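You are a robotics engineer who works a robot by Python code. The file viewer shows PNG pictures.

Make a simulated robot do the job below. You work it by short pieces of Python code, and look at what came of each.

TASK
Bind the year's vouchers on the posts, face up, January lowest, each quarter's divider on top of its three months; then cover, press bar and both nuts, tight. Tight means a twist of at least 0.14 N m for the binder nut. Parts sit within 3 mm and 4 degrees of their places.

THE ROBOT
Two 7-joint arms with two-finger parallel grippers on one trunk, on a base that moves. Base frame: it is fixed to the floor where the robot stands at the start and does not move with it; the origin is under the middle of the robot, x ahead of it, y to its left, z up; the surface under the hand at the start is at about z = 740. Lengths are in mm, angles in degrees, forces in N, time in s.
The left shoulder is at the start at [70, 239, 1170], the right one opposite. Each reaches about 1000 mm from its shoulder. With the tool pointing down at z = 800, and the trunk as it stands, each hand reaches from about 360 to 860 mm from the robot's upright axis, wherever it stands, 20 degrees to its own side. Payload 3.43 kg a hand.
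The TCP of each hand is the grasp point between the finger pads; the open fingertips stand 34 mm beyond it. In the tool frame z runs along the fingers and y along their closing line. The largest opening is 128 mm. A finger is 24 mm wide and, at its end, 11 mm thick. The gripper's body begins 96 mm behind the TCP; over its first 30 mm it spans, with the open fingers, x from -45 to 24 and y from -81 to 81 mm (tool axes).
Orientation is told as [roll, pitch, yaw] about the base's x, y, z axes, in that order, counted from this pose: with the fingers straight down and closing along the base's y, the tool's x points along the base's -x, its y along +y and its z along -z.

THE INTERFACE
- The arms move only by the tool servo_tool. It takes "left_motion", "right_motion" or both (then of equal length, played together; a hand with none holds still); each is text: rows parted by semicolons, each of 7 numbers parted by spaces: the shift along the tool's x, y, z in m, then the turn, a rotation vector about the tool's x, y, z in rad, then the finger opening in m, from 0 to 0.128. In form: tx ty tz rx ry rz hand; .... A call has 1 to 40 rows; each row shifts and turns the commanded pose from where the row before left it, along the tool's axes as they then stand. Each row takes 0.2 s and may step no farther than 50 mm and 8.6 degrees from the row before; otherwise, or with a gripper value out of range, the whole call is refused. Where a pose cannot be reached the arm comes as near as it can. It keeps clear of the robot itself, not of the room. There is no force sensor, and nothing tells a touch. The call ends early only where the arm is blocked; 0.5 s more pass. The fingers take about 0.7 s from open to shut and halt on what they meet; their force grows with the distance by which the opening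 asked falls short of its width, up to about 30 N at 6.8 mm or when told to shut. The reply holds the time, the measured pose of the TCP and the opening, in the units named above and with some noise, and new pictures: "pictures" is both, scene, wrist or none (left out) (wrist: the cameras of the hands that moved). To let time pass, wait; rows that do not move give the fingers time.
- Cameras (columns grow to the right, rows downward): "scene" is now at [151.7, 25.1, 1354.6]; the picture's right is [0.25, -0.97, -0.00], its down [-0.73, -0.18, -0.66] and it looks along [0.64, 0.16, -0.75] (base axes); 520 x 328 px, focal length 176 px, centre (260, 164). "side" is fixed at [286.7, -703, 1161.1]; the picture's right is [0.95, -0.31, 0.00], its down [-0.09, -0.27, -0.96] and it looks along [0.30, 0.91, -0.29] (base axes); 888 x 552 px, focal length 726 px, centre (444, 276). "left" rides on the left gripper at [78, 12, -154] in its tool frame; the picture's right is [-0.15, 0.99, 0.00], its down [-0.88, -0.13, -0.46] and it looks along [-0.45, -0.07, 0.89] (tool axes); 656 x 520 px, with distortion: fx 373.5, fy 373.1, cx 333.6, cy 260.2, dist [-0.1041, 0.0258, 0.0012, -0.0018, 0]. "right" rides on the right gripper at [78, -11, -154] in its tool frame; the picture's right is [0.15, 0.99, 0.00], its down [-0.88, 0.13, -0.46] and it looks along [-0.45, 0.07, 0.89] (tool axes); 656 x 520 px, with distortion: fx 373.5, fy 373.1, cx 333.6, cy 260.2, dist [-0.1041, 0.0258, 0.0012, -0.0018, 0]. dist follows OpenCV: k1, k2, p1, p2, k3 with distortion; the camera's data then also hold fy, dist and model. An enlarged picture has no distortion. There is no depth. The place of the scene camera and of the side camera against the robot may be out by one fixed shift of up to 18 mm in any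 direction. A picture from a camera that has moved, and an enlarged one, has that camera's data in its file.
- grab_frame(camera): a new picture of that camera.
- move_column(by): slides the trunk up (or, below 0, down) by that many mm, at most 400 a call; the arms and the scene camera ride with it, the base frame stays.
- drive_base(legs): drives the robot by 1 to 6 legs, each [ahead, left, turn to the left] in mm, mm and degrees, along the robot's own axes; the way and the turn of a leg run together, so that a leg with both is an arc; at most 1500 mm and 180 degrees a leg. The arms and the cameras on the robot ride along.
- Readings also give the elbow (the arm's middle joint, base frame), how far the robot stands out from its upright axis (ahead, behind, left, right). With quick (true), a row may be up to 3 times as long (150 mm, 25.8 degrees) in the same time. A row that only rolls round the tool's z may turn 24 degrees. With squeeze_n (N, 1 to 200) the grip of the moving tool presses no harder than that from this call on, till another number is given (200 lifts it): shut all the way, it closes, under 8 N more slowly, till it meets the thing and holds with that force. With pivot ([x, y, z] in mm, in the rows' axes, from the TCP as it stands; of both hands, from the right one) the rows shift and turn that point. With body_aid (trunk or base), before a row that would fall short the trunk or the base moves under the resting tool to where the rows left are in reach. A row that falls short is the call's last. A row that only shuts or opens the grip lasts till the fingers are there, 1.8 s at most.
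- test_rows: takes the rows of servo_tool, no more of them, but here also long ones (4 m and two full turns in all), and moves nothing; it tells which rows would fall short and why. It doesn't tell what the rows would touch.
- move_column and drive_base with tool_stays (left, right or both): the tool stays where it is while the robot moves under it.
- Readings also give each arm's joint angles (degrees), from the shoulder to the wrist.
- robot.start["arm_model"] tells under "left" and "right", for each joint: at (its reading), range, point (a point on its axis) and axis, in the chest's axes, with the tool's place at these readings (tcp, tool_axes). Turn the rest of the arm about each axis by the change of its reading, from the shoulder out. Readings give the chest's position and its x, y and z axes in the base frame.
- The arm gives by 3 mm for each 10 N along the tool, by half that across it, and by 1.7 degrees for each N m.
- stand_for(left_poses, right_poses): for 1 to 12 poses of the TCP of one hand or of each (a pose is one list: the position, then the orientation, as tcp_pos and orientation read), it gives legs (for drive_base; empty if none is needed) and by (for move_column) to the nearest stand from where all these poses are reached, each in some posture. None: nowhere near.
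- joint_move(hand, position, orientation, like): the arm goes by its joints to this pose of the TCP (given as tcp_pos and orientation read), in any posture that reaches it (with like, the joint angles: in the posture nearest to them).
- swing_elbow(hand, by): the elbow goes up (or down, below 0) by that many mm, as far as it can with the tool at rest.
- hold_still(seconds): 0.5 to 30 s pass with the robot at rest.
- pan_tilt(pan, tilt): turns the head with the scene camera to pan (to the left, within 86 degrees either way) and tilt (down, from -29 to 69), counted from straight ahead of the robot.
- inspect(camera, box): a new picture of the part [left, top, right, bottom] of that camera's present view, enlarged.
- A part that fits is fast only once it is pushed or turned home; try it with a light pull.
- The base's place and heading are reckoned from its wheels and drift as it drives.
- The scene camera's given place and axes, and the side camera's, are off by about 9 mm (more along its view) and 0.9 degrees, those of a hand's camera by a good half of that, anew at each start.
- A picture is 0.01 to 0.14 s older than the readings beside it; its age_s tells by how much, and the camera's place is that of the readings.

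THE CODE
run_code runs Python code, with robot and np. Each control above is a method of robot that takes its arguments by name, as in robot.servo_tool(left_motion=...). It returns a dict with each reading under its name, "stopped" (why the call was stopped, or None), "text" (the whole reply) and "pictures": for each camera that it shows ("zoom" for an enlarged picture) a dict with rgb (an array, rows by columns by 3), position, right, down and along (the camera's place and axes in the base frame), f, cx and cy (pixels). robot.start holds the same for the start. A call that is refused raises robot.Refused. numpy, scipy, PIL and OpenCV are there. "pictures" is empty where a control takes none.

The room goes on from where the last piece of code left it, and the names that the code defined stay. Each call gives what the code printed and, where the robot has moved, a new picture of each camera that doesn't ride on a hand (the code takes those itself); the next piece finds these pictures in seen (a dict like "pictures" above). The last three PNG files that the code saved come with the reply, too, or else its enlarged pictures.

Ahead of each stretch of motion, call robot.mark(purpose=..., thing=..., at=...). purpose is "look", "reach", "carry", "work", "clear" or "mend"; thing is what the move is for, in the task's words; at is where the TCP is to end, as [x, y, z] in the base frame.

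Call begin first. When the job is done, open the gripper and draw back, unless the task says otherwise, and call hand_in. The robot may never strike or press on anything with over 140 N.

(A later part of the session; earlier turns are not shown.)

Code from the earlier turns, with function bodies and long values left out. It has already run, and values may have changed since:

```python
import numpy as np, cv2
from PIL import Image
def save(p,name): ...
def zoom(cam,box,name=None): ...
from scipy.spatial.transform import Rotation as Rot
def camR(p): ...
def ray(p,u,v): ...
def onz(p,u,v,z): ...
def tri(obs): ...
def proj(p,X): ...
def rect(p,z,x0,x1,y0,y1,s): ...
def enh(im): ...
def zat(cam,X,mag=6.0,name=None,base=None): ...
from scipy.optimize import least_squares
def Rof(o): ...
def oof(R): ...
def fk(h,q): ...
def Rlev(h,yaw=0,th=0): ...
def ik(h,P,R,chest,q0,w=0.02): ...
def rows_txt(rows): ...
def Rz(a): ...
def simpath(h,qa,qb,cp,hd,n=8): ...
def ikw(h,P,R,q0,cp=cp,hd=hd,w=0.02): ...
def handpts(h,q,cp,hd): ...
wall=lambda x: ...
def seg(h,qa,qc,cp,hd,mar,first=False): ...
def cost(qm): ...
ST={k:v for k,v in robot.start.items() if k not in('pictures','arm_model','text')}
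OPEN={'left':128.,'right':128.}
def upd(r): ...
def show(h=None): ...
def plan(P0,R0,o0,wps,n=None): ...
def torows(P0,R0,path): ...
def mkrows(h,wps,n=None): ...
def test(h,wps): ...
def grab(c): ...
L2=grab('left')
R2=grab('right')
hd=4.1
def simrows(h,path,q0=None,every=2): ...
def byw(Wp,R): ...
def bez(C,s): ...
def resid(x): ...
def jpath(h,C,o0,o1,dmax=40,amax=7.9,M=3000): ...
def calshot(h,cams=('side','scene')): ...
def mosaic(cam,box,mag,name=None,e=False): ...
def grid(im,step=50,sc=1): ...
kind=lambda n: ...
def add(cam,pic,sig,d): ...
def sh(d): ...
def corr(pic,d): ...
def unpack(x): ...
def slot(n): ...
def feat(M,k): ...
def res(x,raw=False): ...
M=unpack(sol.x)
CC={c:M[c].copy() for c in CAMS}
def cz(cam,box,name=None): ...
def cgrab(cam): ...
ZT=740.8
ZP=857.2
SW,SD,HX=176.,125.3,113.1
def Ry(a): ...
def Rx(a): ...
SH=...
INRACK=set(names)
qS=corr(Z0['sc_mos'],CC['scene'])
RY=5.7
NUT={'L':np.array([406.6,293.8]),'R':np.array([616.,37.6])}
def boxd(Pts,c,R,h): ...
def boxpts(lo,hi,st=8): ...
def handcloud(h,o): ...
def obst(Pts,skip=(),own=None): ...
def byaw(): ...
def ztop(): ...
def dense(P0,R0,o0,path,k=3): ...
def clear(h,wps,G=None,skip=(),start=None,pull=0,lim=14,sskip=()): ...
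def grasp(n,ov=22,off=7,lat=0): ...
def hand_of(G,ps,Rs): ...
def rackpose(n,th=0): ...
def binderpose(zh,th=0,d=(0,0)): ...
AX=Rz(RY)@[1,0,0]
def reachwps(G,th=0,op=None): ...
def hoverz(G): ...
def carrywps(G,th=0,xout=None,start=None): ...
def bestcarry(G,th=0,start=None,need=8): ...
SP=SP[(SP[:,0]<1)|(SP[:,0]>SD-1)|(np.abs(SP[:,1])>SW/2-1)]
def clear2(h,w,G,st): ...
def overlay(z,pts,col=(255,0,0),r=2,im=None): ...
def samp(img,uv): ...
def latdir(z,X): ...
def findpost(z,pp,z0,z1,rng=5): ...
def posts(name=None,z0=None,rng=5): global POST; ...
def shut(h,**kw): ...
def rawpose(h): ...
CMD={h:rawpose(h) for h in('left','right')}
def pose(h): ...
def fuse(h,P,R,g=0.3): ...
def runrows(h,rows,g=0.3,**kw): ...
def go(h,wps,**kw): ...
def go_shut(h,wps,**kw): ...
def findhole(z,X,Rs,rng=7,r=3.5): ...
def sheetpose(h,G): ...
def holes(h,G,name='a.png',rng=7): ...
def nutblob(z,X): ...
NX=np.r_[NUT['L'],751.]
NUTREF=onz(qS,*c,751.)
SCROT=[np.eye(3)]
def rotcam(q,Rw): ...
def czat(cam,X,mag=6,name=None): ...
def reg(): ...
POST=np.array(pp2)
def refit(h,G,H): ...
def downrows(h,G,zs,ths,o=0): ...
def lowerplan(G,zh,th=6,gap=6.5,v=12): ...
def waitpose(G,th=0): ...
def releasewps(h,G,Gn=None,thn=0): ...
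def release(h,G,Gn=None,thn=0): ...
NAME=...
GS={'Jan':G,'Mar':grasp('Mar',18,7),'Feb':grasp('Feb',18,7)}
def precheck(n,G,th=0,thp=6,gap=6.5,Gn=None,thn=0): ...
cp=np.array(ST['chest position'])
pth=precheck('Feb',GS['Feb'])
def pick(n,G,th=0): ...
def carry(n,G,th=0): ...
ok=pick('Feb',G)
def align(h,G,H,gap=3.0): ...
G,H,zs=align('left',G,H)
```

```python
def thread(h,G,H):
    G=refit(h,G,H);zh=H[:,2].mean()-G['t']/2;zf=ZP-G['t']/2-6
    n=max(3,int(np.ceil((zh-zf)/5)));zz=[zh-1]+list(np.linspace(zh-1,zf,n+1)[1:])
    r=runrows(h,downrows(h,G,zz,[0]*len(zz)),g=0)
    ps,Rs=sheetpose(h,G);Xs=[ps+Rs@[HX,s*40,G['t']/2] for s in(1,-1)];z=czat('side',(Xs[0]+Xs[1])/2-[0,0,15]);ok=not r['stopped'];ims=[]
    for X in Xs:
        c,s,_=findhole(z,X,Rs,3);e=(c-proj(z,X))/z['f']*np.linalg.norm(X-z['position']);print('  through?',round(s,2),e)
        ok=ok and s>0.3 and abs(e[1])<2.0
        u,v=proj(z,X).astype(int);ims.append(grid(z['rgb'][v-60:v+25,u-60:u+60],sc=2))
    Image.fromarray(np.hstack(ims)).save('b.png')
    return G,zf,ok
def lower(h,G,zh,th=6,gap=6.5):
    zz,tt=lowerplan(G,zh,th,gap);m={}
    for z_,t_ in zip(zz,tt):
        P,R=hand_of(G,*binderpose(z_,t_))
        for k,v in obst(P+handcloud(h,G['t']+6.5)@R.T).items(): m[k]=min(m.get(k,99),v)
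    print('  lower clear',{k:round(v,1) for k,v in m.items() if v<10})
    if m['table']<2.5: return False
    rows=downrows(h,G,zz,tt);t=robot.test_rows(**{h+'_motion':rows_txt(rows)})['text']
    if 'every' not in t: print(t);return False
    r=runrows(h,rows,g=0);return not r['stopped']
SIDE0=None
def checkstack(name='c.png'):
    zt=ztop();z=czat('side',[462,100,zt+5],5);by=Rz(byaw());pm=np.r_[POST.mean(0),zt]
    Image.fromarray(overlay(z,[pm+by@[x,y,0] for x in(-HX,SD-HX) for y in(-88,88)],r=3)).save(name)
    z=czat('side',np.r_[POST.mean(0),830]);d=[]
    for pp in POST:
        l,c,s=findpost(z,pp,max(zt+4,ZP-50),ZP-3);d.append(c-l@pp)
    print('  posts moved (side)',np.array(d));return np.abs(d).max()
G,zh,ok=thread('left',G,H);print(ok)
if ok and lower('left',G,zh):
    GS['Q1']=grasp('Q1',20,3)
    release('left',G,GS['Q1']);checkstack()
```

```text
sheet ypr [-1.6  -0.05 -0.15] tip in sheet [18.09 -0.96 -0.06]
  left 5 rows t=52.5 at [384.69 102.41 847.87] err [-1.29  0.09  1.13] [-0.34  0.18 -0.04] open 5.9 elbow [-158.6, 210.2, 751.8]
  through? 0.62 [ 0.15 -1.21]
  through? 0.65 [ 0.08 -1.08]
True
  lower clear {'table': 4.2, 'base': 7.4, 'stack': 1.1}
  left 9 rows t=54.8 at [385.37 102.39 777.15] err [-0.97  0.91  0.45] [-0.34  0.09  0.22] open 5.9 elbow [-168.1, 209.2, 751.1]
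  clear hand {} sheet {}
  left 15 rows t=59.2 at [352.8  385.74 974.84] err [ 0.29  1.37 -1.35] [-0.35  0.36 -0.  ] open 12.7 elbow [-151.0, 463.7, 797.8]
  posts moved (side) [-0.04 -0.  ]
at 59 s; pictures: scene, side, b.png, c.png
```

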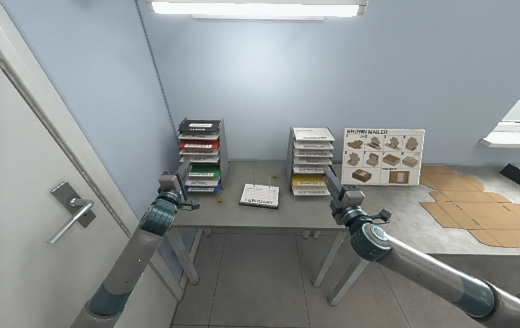

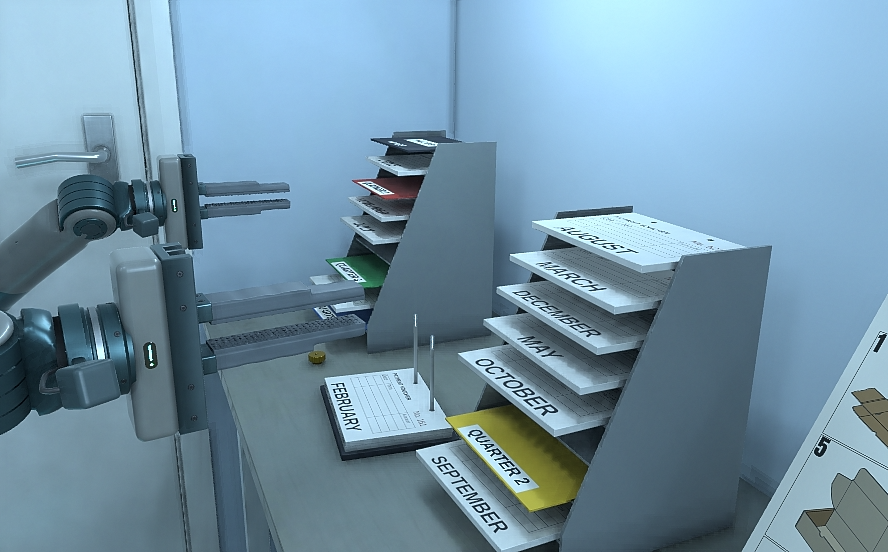

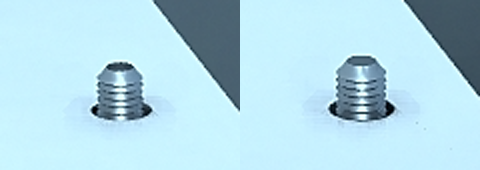

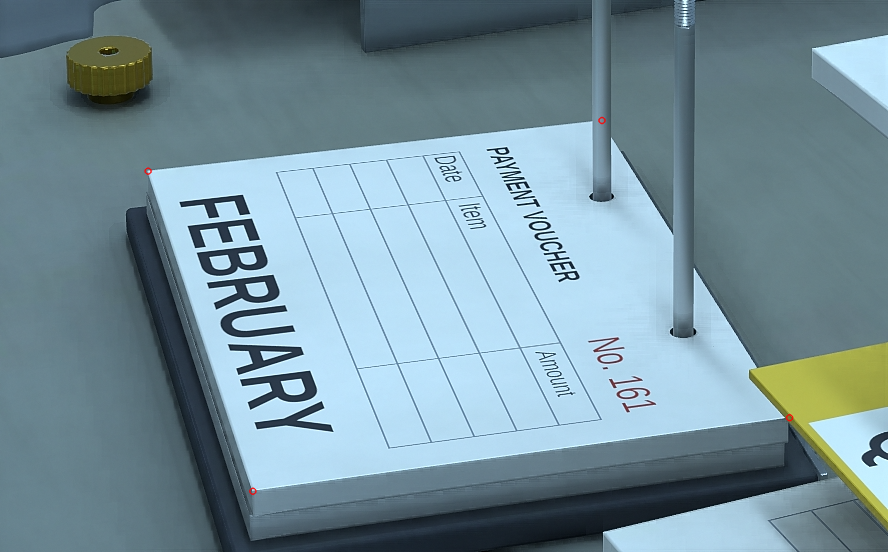

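```python
print(ST['stands out'],ST['robot x, y, heading']);show()
z=zoom('scene',[0,150,260,328],'a.png')
q=corr(L2,CC['left'])
print('door foot',[onz(q,u,v,0) for u,v in [(368,5),(372,50),(376,90)]])
q=corr(R2,CC['right']);print([onz(q,u,v,0) for u,v in [(505,3),(490,65),(474,135)]])
q=cgrab('scene');print([onz(q,u,v,0) for u,v in [(176,318),(181,300)]])
```

```text
[715.0, 299.0, 508.0, 638.0] [-302.2, 25.3, 4.2]
left [353.0, 386.7, 973.9] [-89.6, 0.3, 97.6] open 12.7 elbow [-151.0, 463.7, 797.8] q [12.3, 27.3, -11.9, 124.3, -12.2, -47.8, 127.9]
right [351.1, -159.6, 975.8] [-90.0, 0.1, 102.6] open 18.0 elbow [-24.7, -513.5, 931.4] q [31.4, 50.9, -52.9, 131.3, -26.6, -57.3, -13.3]
door foot [array([-65.  , 578.75,   0.  ]), array([ 61.22, 586.27,   0.  ]), array([180.73, 595.25,   0.  ])]
[array([-370.96,  547.08,    0.  ]), array([-177.93,  566.49,    0.  ]), array([ 62.12, 596.18,   0.  ])]
[array([104.75, 568.2 ,   0.  ]), array([194.24, 580.84,   0.  ])]
at 59 s; pictures: a.png
```

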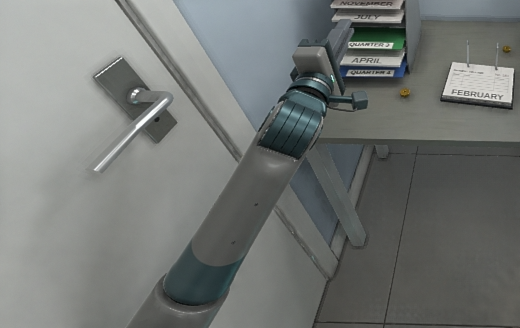

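```python
def jac(h,q):
    p,r,pts=fk(h,q);J=np.zeros((6,7))
    for i in range(7):
        d=q.copy();d[i]+=0.01;p2,r2,_=fk(h,d);J[:3,i]=(p2-p)/0.01;J[3:,i]=Rot.from_matrix(r2@r.T).as_rotvec()*200/0.01
    return J,p,r
def track(h,q,path,c=None,hdg=None):
    c=cp if c is None else c;hdg=hd if hdg is None else hdg;E=[];q=np.array(q,float)
    for P,R,o in path:
        Pl,Rl=Rz(-hdg)@(P-c),Rz(-hdg)@R
        for it in range(4):
            J,p,r=jac(h,q);e=np.r_[Pl-p,200*Rot.from_matrix(Rl@r.T).as_rotvec()];q=q+np.linalg.pinv(J)@e*(0.5 if it<2 else 1)
        E.append(Rz(hdg)@fk(h,q)[2][3]+c)
    return q,np.array(E)
qb_=np.array([9.0,-6.0,-26.2,104.0,-49.2,-34.1,132.4])
Pb,Rb=hand_of(GS['Feb'],*binderpose(863));Pl,Rl=hand_of(GS['Feb'],*binderpose(764,6));Pw,Rw=pose('left')
def cyc(Pw,Rw): return plan(Pb,Rb,0,[(Pl,Rl,0,12),(Pl-[50,0,-14],Rl,0,20,20),(Pw,Rw,0,40)])
q,E=track('left',qb_,cyc(Pw,Rw));print(q,E[[0,8,12,-1]])
for dy in (0,-50,-80,-110):
    c=cp+[0,dy,0]
    # elbow just clear of the trunk at the binder (about 180 left of the chest) or hanging free
    for ey in (170,):
        def f(q):
            p,r,pts=fk('left',q);return np.r_[p-Rz(-hd)@(Pb-c),200*Rot.from_matrix(r@(Rz(-hd)@Rb).T).as_rotvec(),0.5*(pts[3][1]-181)]
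        q0=least_squares(f,qb_).x
        q,E=track('left',q0,cyc(Pw,Rw),c);print(dy,q0,'elbow at binder',E[0],'at rack',E[-1],q)
```

```text
[ 12.64  27.5  -12.38 123.53 -12.53 -47.54 128.27] [[-150.82  212.29  754.21]
 [-184.13  210.78  747.67]
 [-188.18  286.46  743.88]
 [-149.28  465.85  801.94]]
0 [  9.55  -5.83 -26.38 102.88 -49.66 -34.32 133.34] elbow at binder [-149.62  215.21  754.14] at rack [-149.16  468.02  803.16] [ 12.73  27.84 -12.71 123.53 -12.79 -47.64 128.85]
-50 [  7.2   -6.45 -17.75 105.81 -37.11 -28.84 119.58] elbow at binder [-164.75  163.87  750.85] at rack [-163.66  425.56  803.61] [ 10.58  28.52  -4.54 121.11  -3.46 -42.46 121.56]
-80 [  6.39  -6.82 -12.67 107.1  -27.31 -26.62 109.55] elbow at binder [-169.76  133.72  749.86] at rack [-168.54  394.02  801.59] [  9.77  27.94   0.78 119.18   3.73 -39.83 114.59]
-110 [  6.    -7.2   -7.6  108.04 -16.16 -25.34  98.4 ] elbow at binder [-172.04  103.94  749.39] at rack [-169.13  358.13  798.18] [  9.56  26.63   6.35 116.89  12.29 -38.06 105.45]
at 59 s; pictures: none, as the robot has not moved
```

```python
q0=np.array(ST['left_joint angles']);P0,R0=pose('left');w=reachwps(GS['Q1'])
INRACK.discard('Q1');wc,xo,c=bestcarry(GS['Q1'],0,w[-1][:2]);INRACK.add('Q1')
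c2=cp+[0,-80,0]
q,E=track('left',q0,plan(P0+[0,-80,0],R0,0,w+wc),c2);print('ride along',E[:,1].round())
qq=q0
for s in np.linspace(0,1,6)[1:]: qq,E=track('left',qq,[(P0,R0,0)],cp+[0,-80*s,0])
print('tool stays',E);q,E=track('left',qq,plan(P0,R0,0,w+wc),c2);print(E[:,1].round())
q0=np.array(ST['right_joint angles']);P0,R0=pose('right');w=reachwps(GS['Mar'])
q,E=track('right',q0,plan(P0+[0,-80,0],R0,0,w+[hand_of(GS['Mar'],*binderpose(869))+(0,30),hand_of(GS['Mar'],*binderpose(770,6))+(0,30)]),c2);print(q,E[-1])
```

```text
ride along [393. 407. 419. 425. 423. 420. 417. 416. 422. 428. 434. 439. 442. 431. 408. 384. 359. 333. 308. 284. 260. 235. 211. 198.]
tool stays [[-174.6   442.26  832.03]]
[439. 433. 427. 424. 420. 417. 416. 422. 428. 434. 439. 442. 431. 408. 384. 359. 334. 308. 284. 260. 235. 211. 198.]
[ 32.26  -1.56 -66.96  78.89 -52.49 -64.59  -6.29] [  19.18 -232.47  814.48]
at 59 s; pictures: none, as the robot has not moved
```

```python
robot.mark(purpose='mend',thing='left elbow too near the door',at=[359,306,974])
before=np.array(ST['robot x, y, heading'])
r=upd(robot.drive_base(legs=[[0,-80,0]]));print(ST['robot x, y, heading'],ST['stands out']);show()
A1={h:rawpose(h) for h in('left','right')}
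r=upd(robot.swing_elbow(hand='left',by=-35));show();print(ST['stands out'])
cp=np.array(ST['chest position']);hd=ST['robot x, y, heading'][2]-0.1
SCROT[0]=np.eye(3)
qN=corr(mosaic('scene',[125,105,345,235],6),CC['scene'])
pts=[np.r_[p,ZP] for p in POST]+[NUTREF]+[feat(M,(n,c)) for n in('Cov','Aug','Sep','Q4','Jun','Oct') for c in('TL','TR')]
Image.fromarray(overlay(qN,pts,r=3)).save('a.png')
ims=[]
for h in('left','right'):
    P,R=rawpose(h);z=czat('side',P+R@[0,0,20]);o=ST[h+'_opening']/2+1
    ims.append(overlay(z,[P+R@[12,-o,34],P+R@[12,o,34],P+R@[-12,o,34]],r=3)[100:450])
Image.fromarray(np.vstack(ims)).save('b.png')
```

```text
[-297.0, -56.0, 4.0] [715.0, 299.0, 507.0, 639.0]
left [360.5, 305.9, 972.9] [-89.6, 0.2, 97.4] open 12.7 elbow [-144.6, 386.3, 800.5] q [12.3, 27.2, -11.9, 124.2, -12.3, -47.7, 127.9]
right [357.5, -239.4, 976.8] [-90.0, 0.0, 102.6] open 18.0 elbow [-19.1, -589.5, 930.1] q [31.4, 50.9, -52.9, 131.3, -26.7, -57.2, -13.3]
left [359.4, 305.3, 972.8] [-89.6, 0.2, 97.4] open 12.7 elbow [-144.7, 314.6, 770.0] q [10.8, 16.2, -2.2, 124.2, -3.3, -45.8, 109.0]
right [356.6, -239.7, 977.4] [-90.0, 0.1, 102.6] open 18.0 elbow [-19.1, -589.5, 930.1] q [31.5, 50.9, -52.9, 131.3, -26.6, -57.3, -13.4]
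[715.0, 299.0, 425.0, 638.0]
at 62 s; pictures: scene, side, a.png, b.png
```

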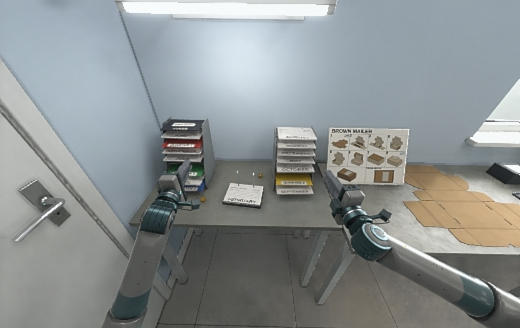

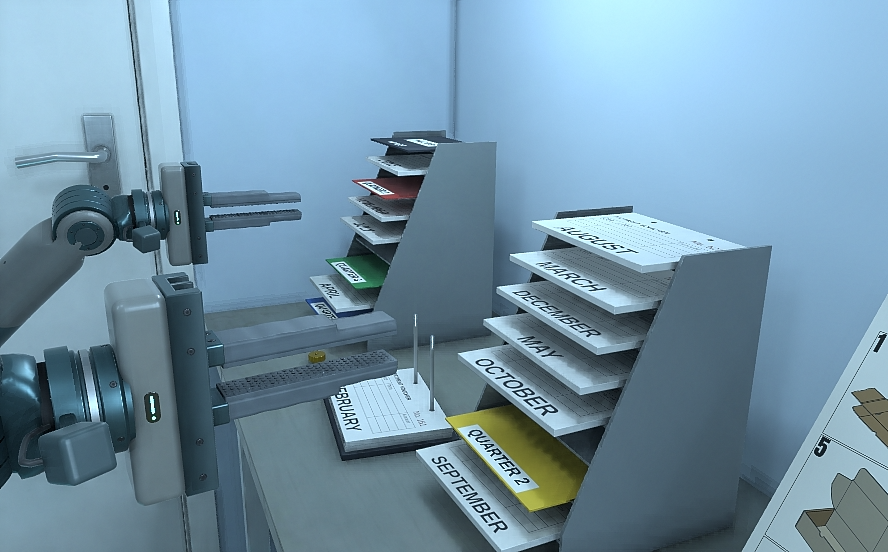

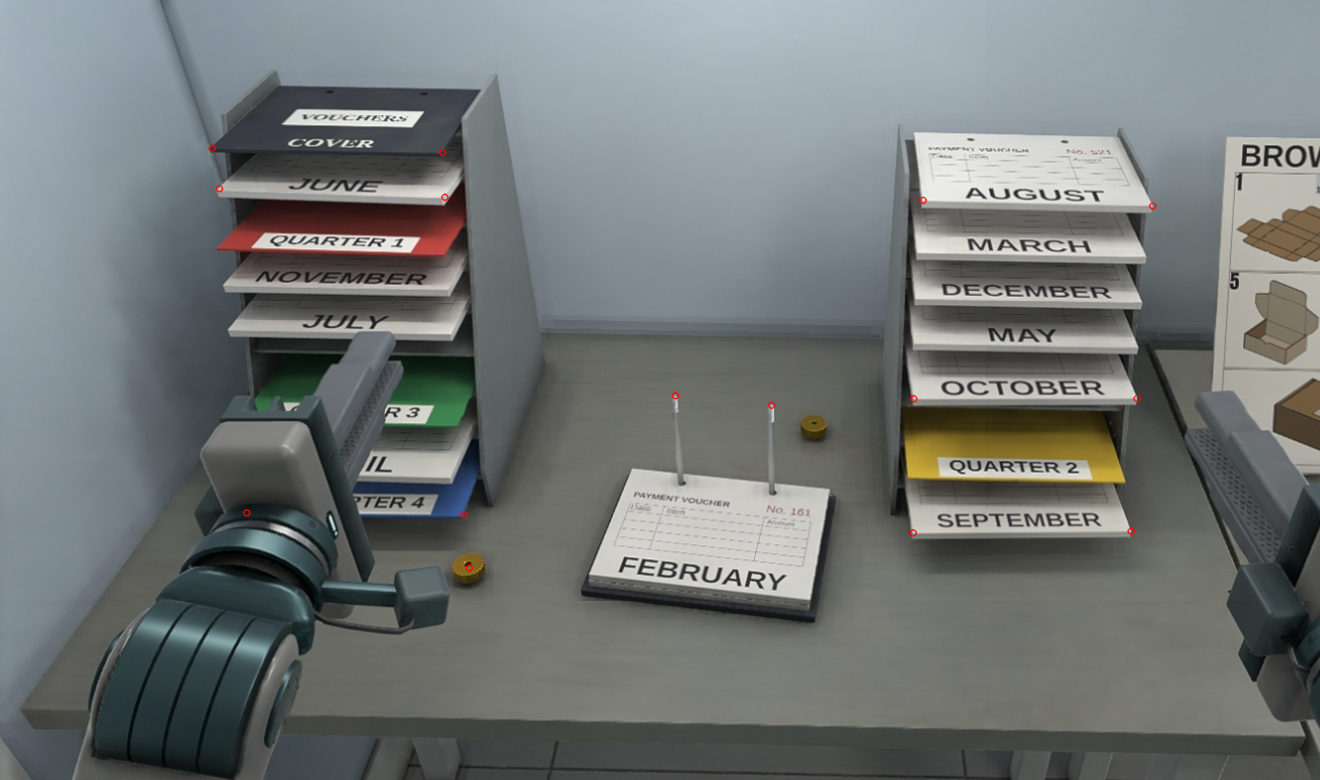

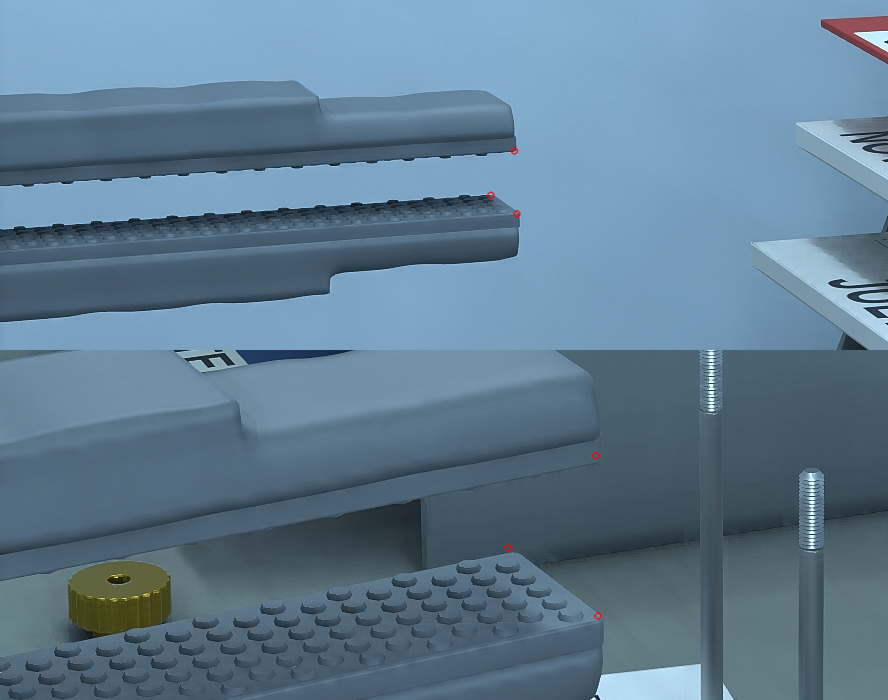

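```python
c,_=nutblob(qS,NX);o,d=ray(qS,*c);s=((NUT['L']-o[:2])@d[:2])/(d[:2]@d[:2]);NUTREF=o+d*s;print(NUTREF)
NA=nutblob(qN,NUTREF)[1]
for h in('left','right'): CMD[h]=A1[h];fuse(h,*A1[h],0.5)
reg();z=czat('scene',np.r_[POST.mean(0),820])
for pp in POST:
    for z0,z1 in((765,800),(800,838),(842,854)):
        l,c,s=findpost(z,pp,z0,z1);print(round(c-l@pp,2),round(s,1),end=' | ')
    print()
G=GS['Mar'];pth=precheck('Mar',G)
```

```text
[406.28 294.52 749.11]
  reg mm [0.55 0.15] area 0.97
-0.5 16.5 | 0.14 4.9 | 0.16 15.6 | 
-0.4 18.0 | -0.82 11.2 | 0.06 22.5 | 
  clear hand {'Dec': 7.1} sheet {}
  carry xout 355 clear 11.4
  low [385.45 101.54 783.62] {'table': 7.7, 'stack': 1.1}
  29 every row is in reach
at 62 s; pictures: scene, side, 301_zoom.png, 303_zoom.png
```

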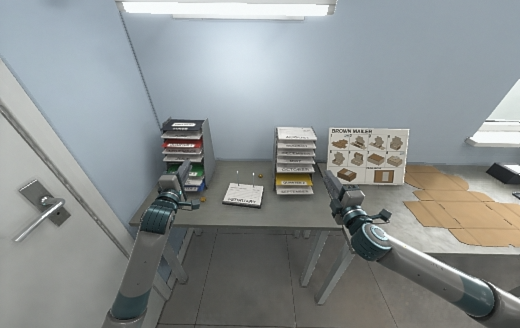

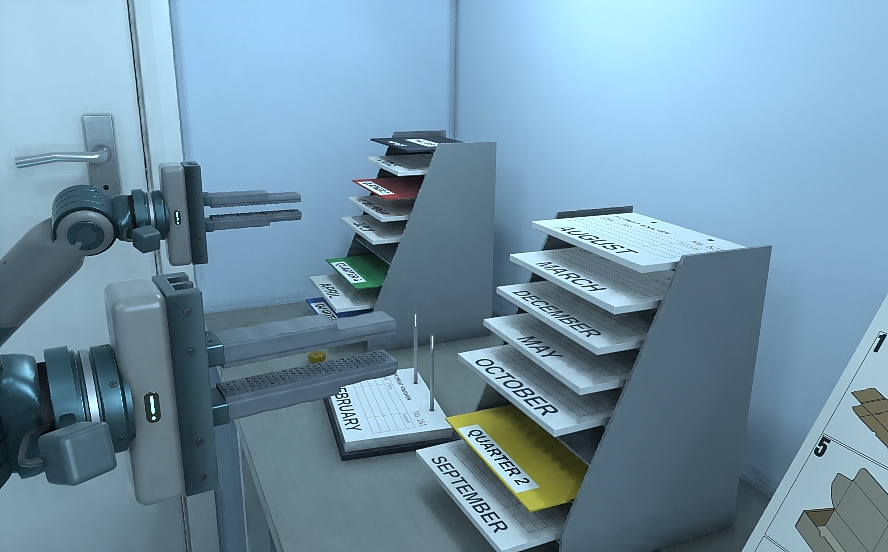

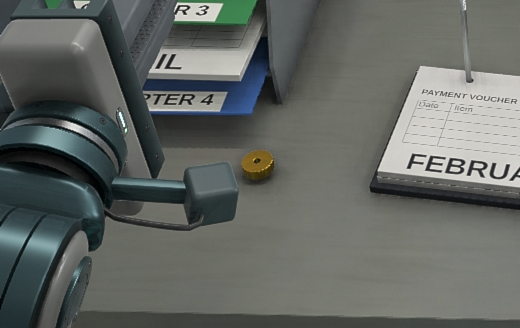

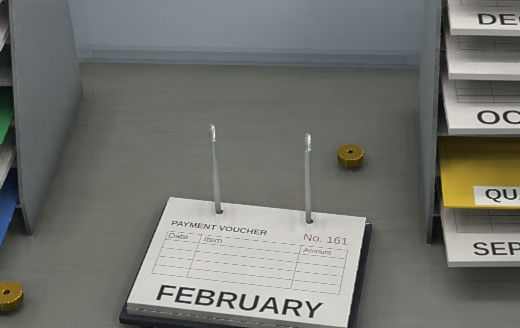

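```python
def carrywps(G,th=0,xout=None,start=None,fy=0.62,fz=0.3,fx=1.0):
    n=G['n'];P,R=start or pose(SH[n]['h']);Ph,Rh=hand_of(G,*binderpose(hoverz(G)))
    ax=AX if th==0 else Rz(RY)@Ry(th)@[1,0,0]
    pull=max(90,SH[n]['p'][0]-xout)
    P1=P+[0,0,2.0]-ax*12;P2=P+[0,0,3.]-ax*pull
    xm=min(P2[0],Ph[0])-2 if P2[0]<Ph[0] else P2[0]+(Ph[0]-P2[0])*fx
    mid=np.array([xm,Ph[1]*fy+P2[1]*(1-fy),max(Ph[2]+7,(1-fz)*Ph[2]+fz*P2[2])])
    return [(P1,R,0,14,5),(P2,R,0,30,25),(mid,Rh,0,36,60),(Ph,Rh,0,26)]
def bestcarry(G,th=0,start=None,need=9):
    h=SH[G['n']]['h'];st=start or pose(h);cands=[]
    for xo in range(505,300,-15):
        if SH[G['n']]['p'][0]-xo<80: continue
        for fy,fz,fx in ((0.62,0.3,1),(0.62,0.55,0.8),(0.72,0.75,0.8),(0.45,0.3,1)):
            w=carrywps(G,th,xo,st,fy,fz,fx);Ps=np.array([st[0]]+[a[0] for a in w]);cands.append((np.linalg.norm(np.diff(Ps,axis=0),axis=1).sum(),xo,w))
    for L,xo,w in sorted(cands,key=lambda a:a[0]):
        c=clear2(h,w,G,st,need)
        if c>=need: return w,xo,c
    return None,None,c
def clear2(h,w,G,st,need=9):
    pth=dense(st[0],st[1],0,plan(st[0],st[1],0,w));m=1e9;HC=handcloud(h,G['t'])[::2];S=SP*[1,1,G['t']/6]
    for P,R,o in pth:
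        if np.linalg.norm(P-st[0])<88: continue
        Rs=R@G['R'].T;ps=P-Rs@G['p'];D=obst(np.vstack([ps+S@Rs.T,P+HC@R.T]))
        for k in('post0','post1'): D[k]+=1.5
        m=min(m,min(D.values()))
        if m<need: break
    return m
ok=pick('Mar',G);print(ok)
if ok: H,zs=carry('Mar',G)
```

```text
clear hand {} sheet {}
  right 12 rows t=65.6 at [ 555.34 -138.31  977.66] err [0.65 0.45 1.05] [-0.1  -0.02 -0.13] open 5.2 elbow [111.5, -445.5, 928.6]
True
  carry 415 10.4
  right 17 rows t=70.2 at [384.73 100.85 869.75] err [-0.05 -2.36  1.35] [-0.03  0.3   0.11] open 5.2 elbow [47.8, -243.7, 829.7]
  reg mm [0.43 0.12] area 0.97
  holes [514.09 141.05 872.25 512.29  61.05 872.53] sep 80.02 q [(np.float64(0.92), np.float64(0.75), 0.2), (np.float64(0.93), np.float64(0.76), 0.2)] vs pred [-0.52 -0.84 -0.45 -0.39 -0.87 -0.18]
  to posts [0.55 1.44 0.38 1.54] gap 8.9
at 70 s; pictures: scene, side, a.png
```

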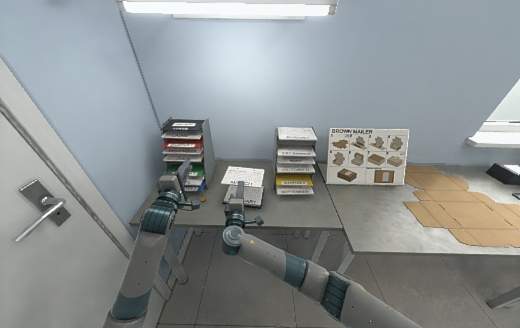

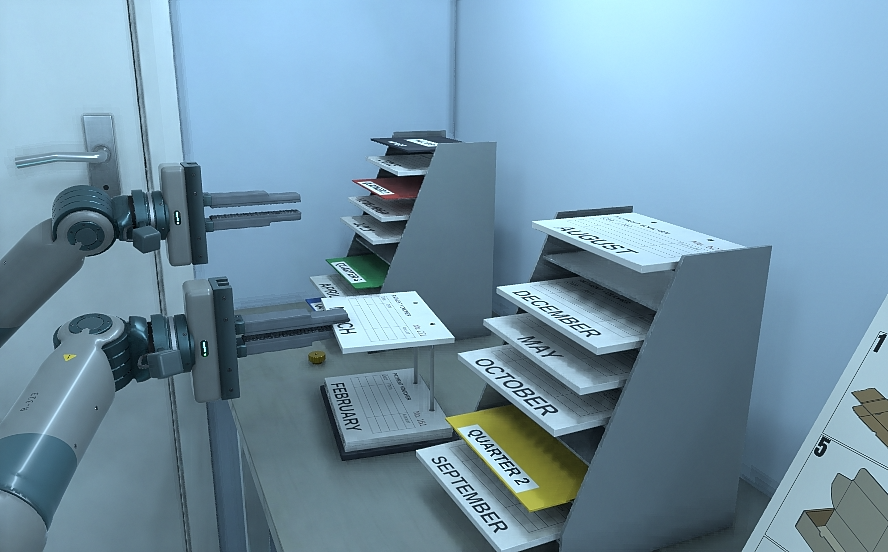

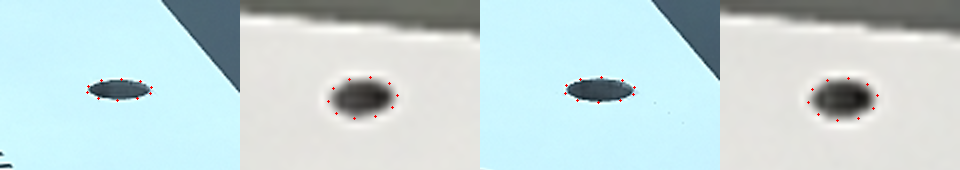

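```python
def place(n,G,H,nxt=None,thn=0,th=6,gap=6.5):
    h=SH[n]['h'];d=np.abs(POST-H[:,:2]).max()
    if d>2.2:
        G,H,zs=align(h,G,H)
        if np.abs(POST-H[:,:2]).max()>1.5: print('STILL OFF');GS[n]=G;return False
    G,zh,ok=thread(h,G,H);GS[n]=G
    if not ok: print('NOT THREADED');return False
    if not lower(h,G,zh,th,gap): print('NOT LOWERED');return False
    if nxt and h=='left':
        P0,R0=pose(h);OPEN[h]=G['t']+6.5;q,E=track(h,ST['left_joint angles'],plan(P0,R0,0,releasewps(h,G,GS[nxt],thn)));print('  elbow y max',E[:,1].max().round())
        if E[:,1].max()>440: print('ELBOW');return False
    release(h,G,GS[nxt] if nxt else None,thn);checkstack();return True
GS['May']=grasp('May',18,7)
print(place('Mar',G,H,'May'))
```

```text
sheet ypr [-1.28  0.18 -0.2 ] tip in sheet [18.44  1.01  0.17]
  right 6 rows t=71.7 at [385.2  102.62 848.16] err [-0.1  -1.52 -0.46] [0.12 0.02 0.2 ] open 5.2 elbow [43.2, -245.0, 827.1]
  through? 0.58 [ 0.16 -0.48]
  through? 0.57 [0.31 0.  ]
  lower clear {'table': 5.9, 'stack': 1.2}
  right 8 rows t=73.7 at [385.92 102.6  783.68] err [ 0.08 -1.2   0.42] [ 0.21 -0.13  0.15] open 5.2 elbow [33.5, -240.5, 818.5]
  clear hand {} sheet {}
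  right 14 rows t=78.0 at [ 352.97 -158.43  911.01] err [ 0.33 -1.53 -1.16] [ 0.2   0.04 -0.03] open 17.6 elbow [0.8, -528.9, 881.7]
  posts moved (side) [-0.   0.1]
True
at 78 s; pictures: scene, side, b.png, c.png
```

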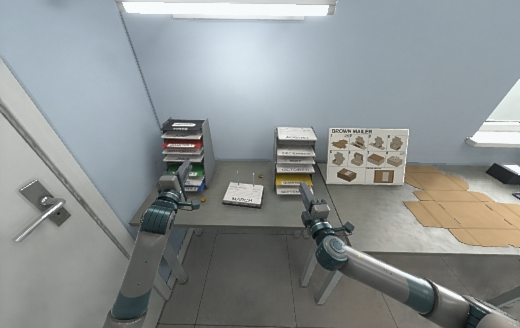

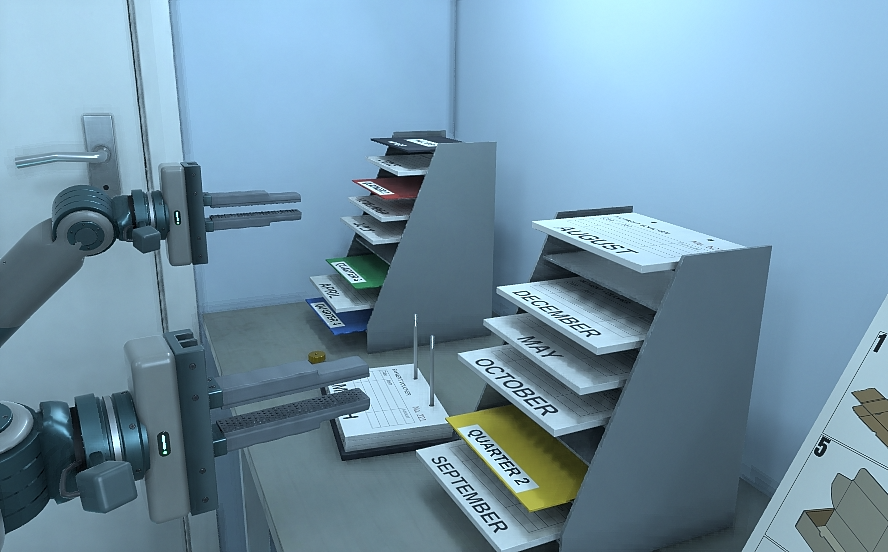

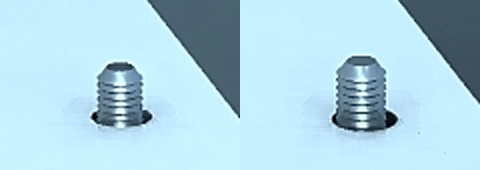

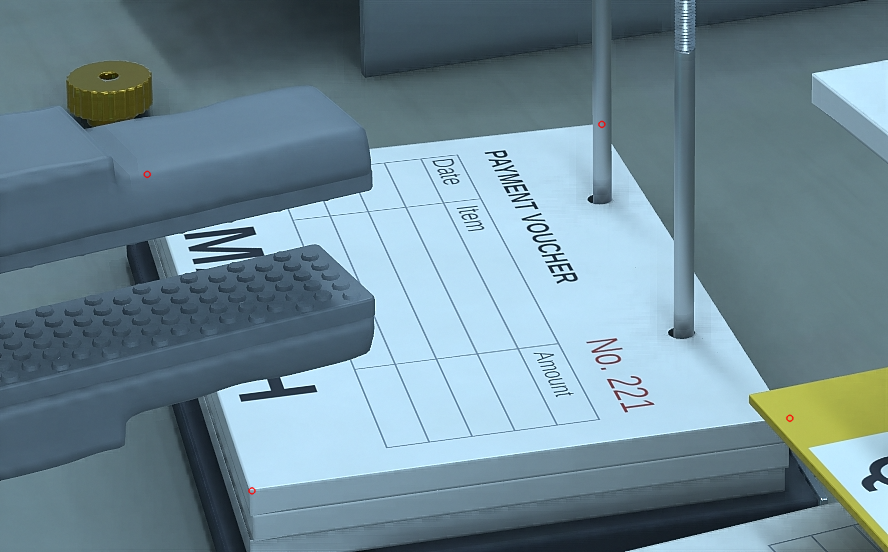

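```python
SH['Mar']['t']=5.7
def elbowmax(wps):
    P0,R0=pose('left');q,E=track('left',ST['left_joint angles'],plan(P0,R0,0,wps));return E[:,1].max().round()
def pick(n,G,th=0):
    h=SH[n]['h'];w=reachwps(G,th);c=clear(h,w,skip=(n,),lim=6)
    if h=='left':
        INRACK.discard(n);wc,xo,c=bestcarry(G,th,w[-1][:2]);INRACK.add(n);e=elbowmax(w+wc);print('  elbow y max',e)
        if e>440: return False
    robot.mark(purpose='reach',thing=NAME[n],at=[float(a) for a in w[-1][0]])
    r=go_shut(h,w);o=ST[h+'_opening'];ok=(not r['stopped']) and abs(o-(G['t']-0.4))<1.3
    if ok and kind(n)=='v': G['t']=SH[n]['t']=o+0.45
    return ok
G=GS['Q1']=grasp('Q1',18,3)
ok=pick('Q1',G);print(ok)
if ok: H,zs=carry('Q1',G);save(zs[0],'b.png');save(zs[1],'c.png')
```

```text
clear hand {} sheet {}
  elbow y max 381.0
  left 10 rows t=80.6 at [494.13 400.34 975.05] err [-0.47  2.8  -0.65] [ 0.03 -0.2  -0.1 ] open 0.8 elbow [-49.3, 369.5, 831.4]
True
  carry 370 12.8
  left 17 rows t=85.1 at [384.99 103.47 867.33] err [ 1.3  -1.53  0.25] [-0.2  -0.01  0.11] open 0.8 elbow [-169.2, 134.0, 748.6]
  reg mm [0.5  0.13] area 0.97
  holes [516.67 142.2  868.14 514.95  62.15 868.39] sep 80.07 q [(np.float64(0.91), np.float64(0.61), 0.0), (np.float64(0.91), np.float64(0.6), 0.0)] vs pred [ 1.66  0.05 -0.2   1.86 -0.02 -0.03]
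  to posts [-2.03  0.29 -2.27  0.45] gap 9.0
at 85 s; pictures: scene, side, a.png, b.png, c.png
```

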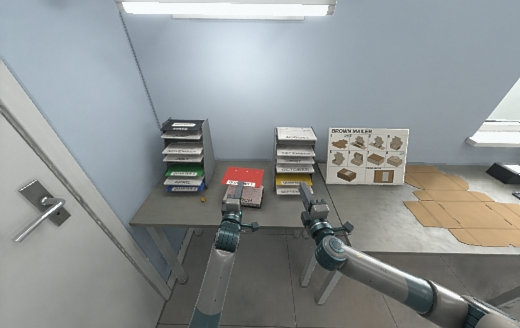

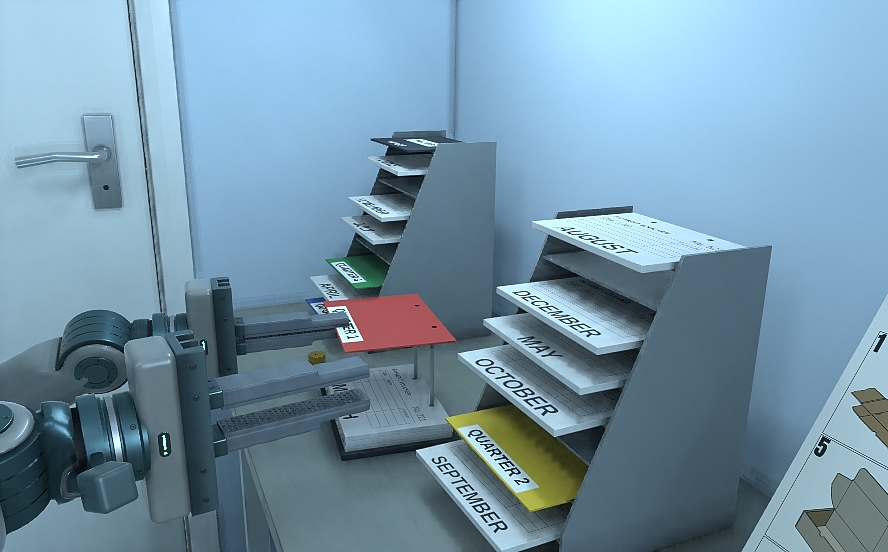

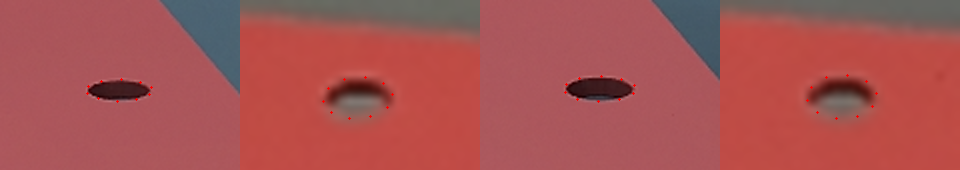

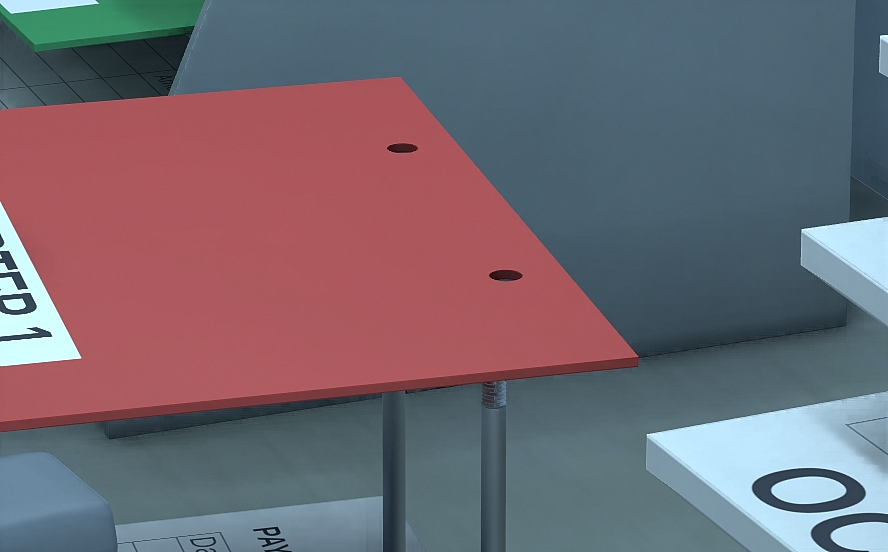

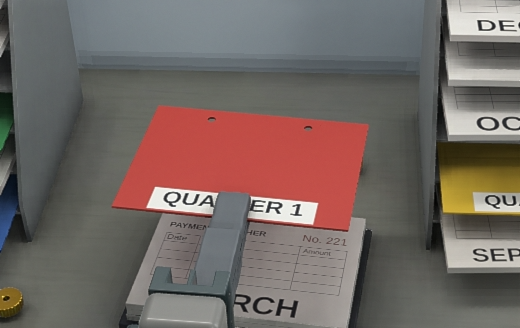

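```python
SH['Mar']['t']=6.3
def pick(n,G,th=0):
    h=SH[n]['h'];w=reachwps(G,th);c=clear(h,w,skip=(n,),lim=9)
    if c<2.5: return False
    if h=='left':
        INRACK.discard(n);wc,xo,c=bestcarry(G,th,w[-1][:2]);INRACK.add(n);e=elbowmax(w+wc);print('  elbow y max',e)
        if e>440: return False
    robot.mark(purpose='reach',thing=NAME[n],at=[float(a) for a in w[-1][0]])
    r=go_shut(h,w);o=ST[h+'_opening'];return (not r['stopped']) and -2.2<o-G['t']<0.8 and o>0.3
GS['Apr']=grasp('Apr',18,3)
P,R=hand_of(G,*binderpose(ztop()+1+3.2,8));Pw,Rw,op=waitpose(GS['Apr'],1.5);print(Pw,op)
clear('left',[(P-R[:,2]*50+[0,0,14],R,8.6,22,20),(Pw,Rw,op,40)]+reachwps(GS['Apr'],1.5),start=(P-R[:,2]*30,R,8.6),skip=('Apr',))
def place(n,G,H,nxt=None,thn=0,th=None,gap=None):
    h=SH[n]['h'];d=np.abs(POST-H[:,:2]).max()
    th=th or (6 if kind(n)=='v' else 8);gap=gap or (6.5 if kind(n)=='v' else 3.3)
    if d>2.6:
        G,H,zs=align(h,G,H)
        if np.abs(POST-H[:,:2]).max()>1.5: print('STILL OFF');GS[n]=G;return False
    G,zh,ok=thread(h,G,H);GS[n]=G
    if not ok: print('NOT THREADED');return False
    if not lower(h,G,zh,th,gap): print('NOT LOWERED');return False
    if nxt and h=='left':
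        e=elbowmax(releasewps(h,G,GS[nxt],thn));print('  elbow y max',e)
        if e>440: print('ELBOW');return False
    release(h,G,GS[nxt] if nxt else None,thn);checkstack();return True
print(place('Q1',G,H,'Apr',1.5))
```

```text
[342.58 385.59 817.38] 19.859943245953012
  clear hand {'table': 12.3, 'Q3': 11.4} sheet {}
  sheet ypr [-1.23  0.03 -0.18] tip in sheet [16.24  0.18  0.06]
  left 5 rows t=86.5 at [382.84 104.24 850.19] err [-0.14 -0.14  0.41] [-0.42  0.03  0.25] open 0.8 elbow [-174.1, 129.2, 749.1]
  through? 0.51 [-0.49 -1.43]
  through? 0.49 [-0.28 -1.66]
  lower clear {'table': 8.7, 'stack': 1.6}
  left 8 rows t=88.6 at [384.12 104.21 789.4 ] err [-1.72 -0.61  0.4 ] [-0.12  0.14  0.2 ] open 0.8 elbow [-177.9, 138.7, 747.9]
  elbow y max 340.0
  clear hand {} sheet {}
  left 14 rows t=93.0 at [342.35 385.74 816.91] err [-0.78  0.51 -1.58] [0.02 0.   0.22] open 19.9 elbow [-229.3, 336.3, 767.1]
  posts moved (side) [0.04 0.04]
True
at 93 s; pictures: scene, side, b.png, c.png
```

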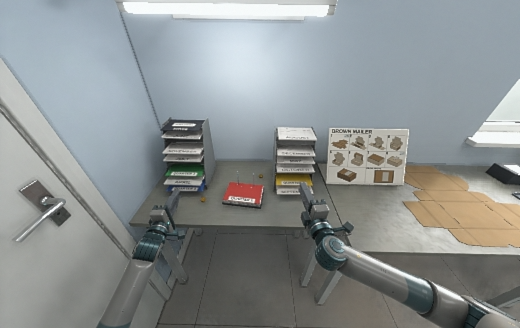

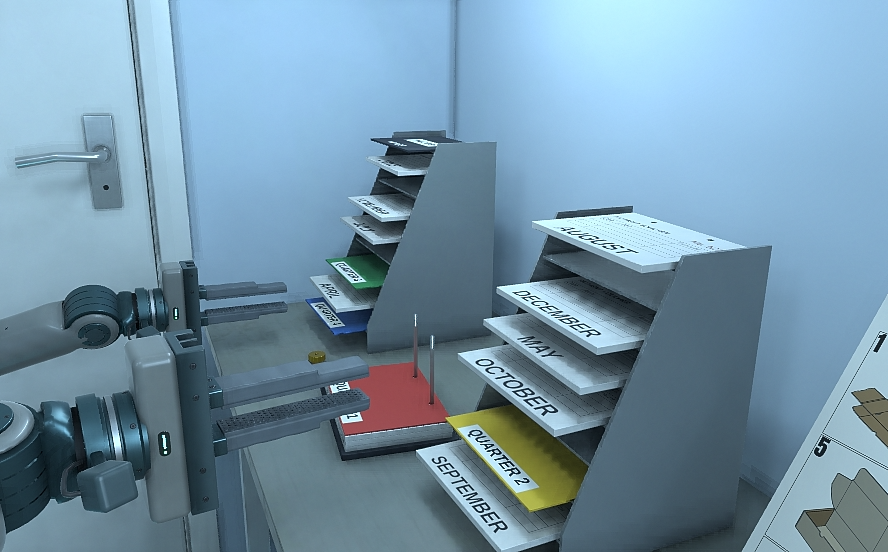

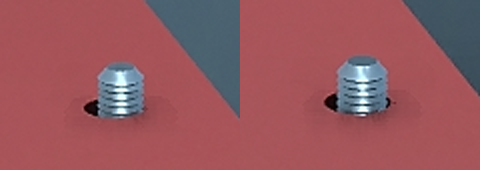

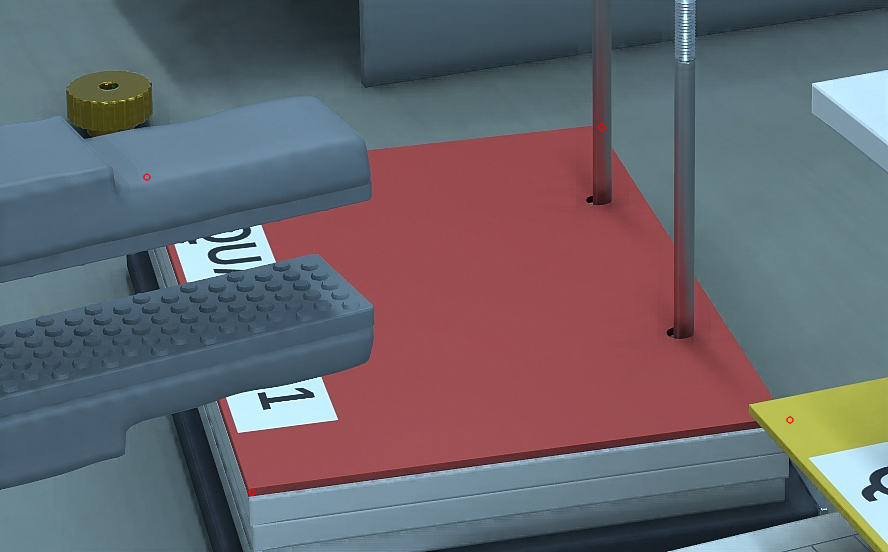

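```python
z=czat('left',[500,400,755],2.0);Image.fromarray(enh(z['rgb'])).save('c.png')
def thread(h,G,H):
    G=refit(h,G,H);zh=H[:,2].mean()-G['t']/2;zf=ZP-G['t']/2-6.5
    n=max(3,int(np.ceil((zh-zf)/5)));zz=[zh-1]+list(np.linspace(zh-1,zf,n+1)[1:])
    r=runrows(h,downrows(h,G,zz,[0]*len(zz)),g=0)
    ps,Rs=sheetpose(h,G);Xs=[ps+Rs@[HX,s*40,G['t']/2] for s in(1,-1)];z=czat('side',(Xs[0]+Xs[1])/2-[0,0,15]);ok=not r['stopped'];ims=[]
    for X in Xs:
        c,s,_=findhole(z,X,Rs,3.5);e=(c-proj(z,X))/z['f']*np.linalg.norm(X-z['position']);print('  through?',round(s,2),e)
        ok=ok and 0.3<s<0.8 and abs(e[1])<2.6
        u,v=proj(z,X).astype(int);ims.append(grid(z['rgb'][v-60:v+25,u-60:u+60],sc=2))
    Image.fromarray(np.hstack(ims)).save('b.png')
    return G,zf,ok
G=GS['Apr'];ok=pick('Apr',G,1.5);print(ok)
if ok: H,zs=carry('Apr',G,1.5)
```

```text
clear hand {} sheet {}
  elbow y max 341.0
  left 8 rows t=95.2 at [417.35 394.68 816.08] err [ 1.22 -0.54  0.02] [0.02 0.   0.12] open 5.8 elbow [-150.9, 338.4, 776.8]
True
  carry 325 11.3
  left 16 rows t=99.7 at [384.54 103.29 868.91] err [-0.2  -2.13 -1.45] [-0.2  -0.11 -0.19] open 5.7 elbow [-169.6, 136.6, 746.8]
  reg mm [0.53 0.06] area 0.96
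  holes [514.24 141.49 872.28 512.06  61.49 872.66] sep 80.03 q [(np.float64(0.91), np.float64(0.75), 0.1), (np.float64(0.93), np.float64(0.75), 0.1)] vs pred [-0.38 -0.27  0.18 -0.51 -0.29  0.48]
  to posts [0.4  1.   0.61 1.1 ] gap 9.0
at 100 s; pictures: scene, side, c.png, a.png
```

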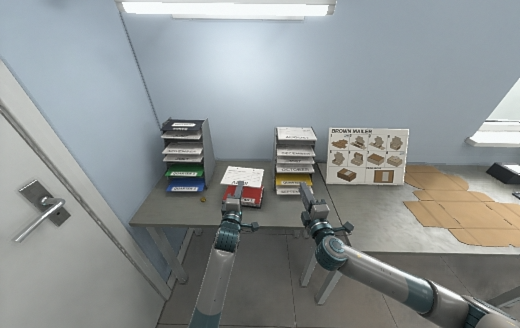

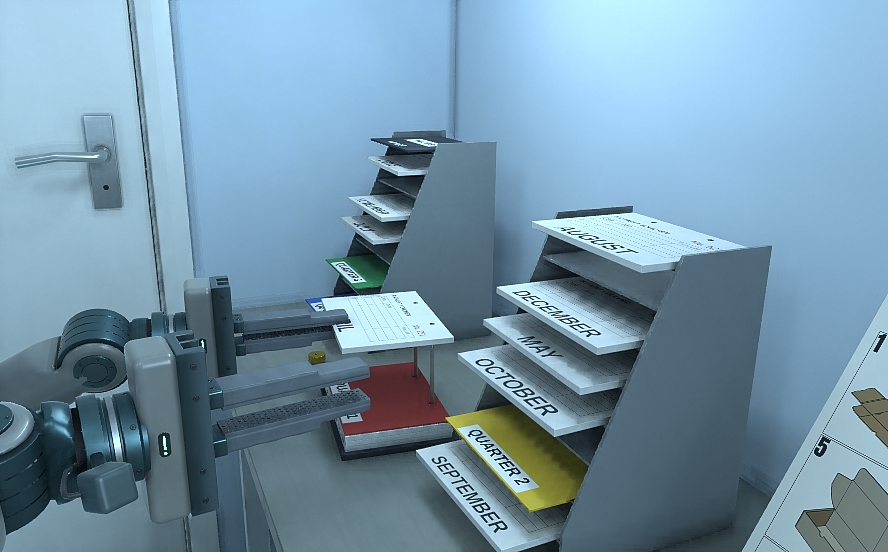

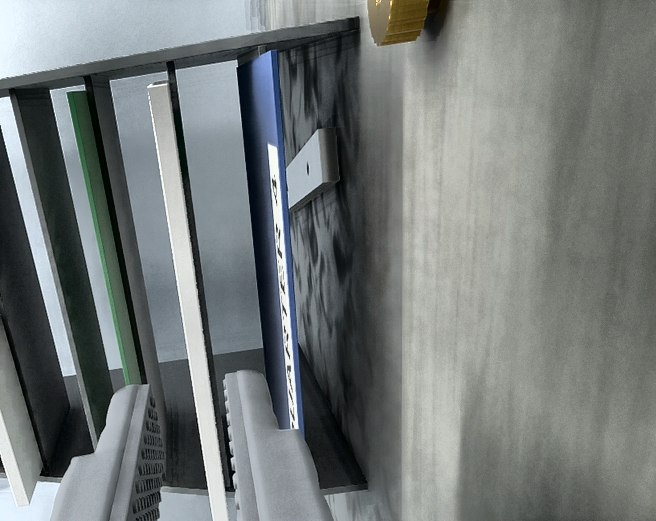

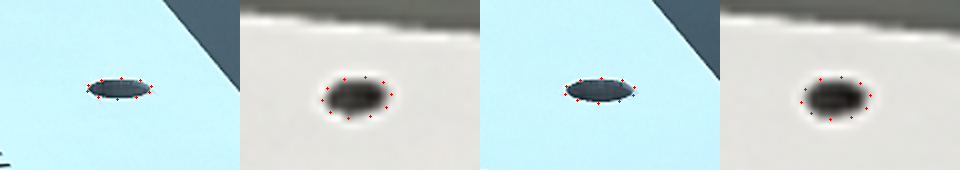

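```python
ZBAR1=z
Image.fromarray(grid(enh(z['rgb'])[100:240,260:380],sc=6)).save('a.png')
for n_,(u,v) in dict(b1=(338,128),b2=(339,181)).items(): print(n_,onz(z,u,v,ZT))
print('wall feet',onz(z,359,18,ZT),onz(z,368,488,ZT),z['position'])
```

```text
b1 [514.27 343.66 740.8 ]
b2 [513.83 364.46 740.8 ]
wall feet [477.92 304.4  740.8 ] [459.34 490.33 740.8 ] [199.06 289.37 807.47]
at 100 s; pictures: a.png
```

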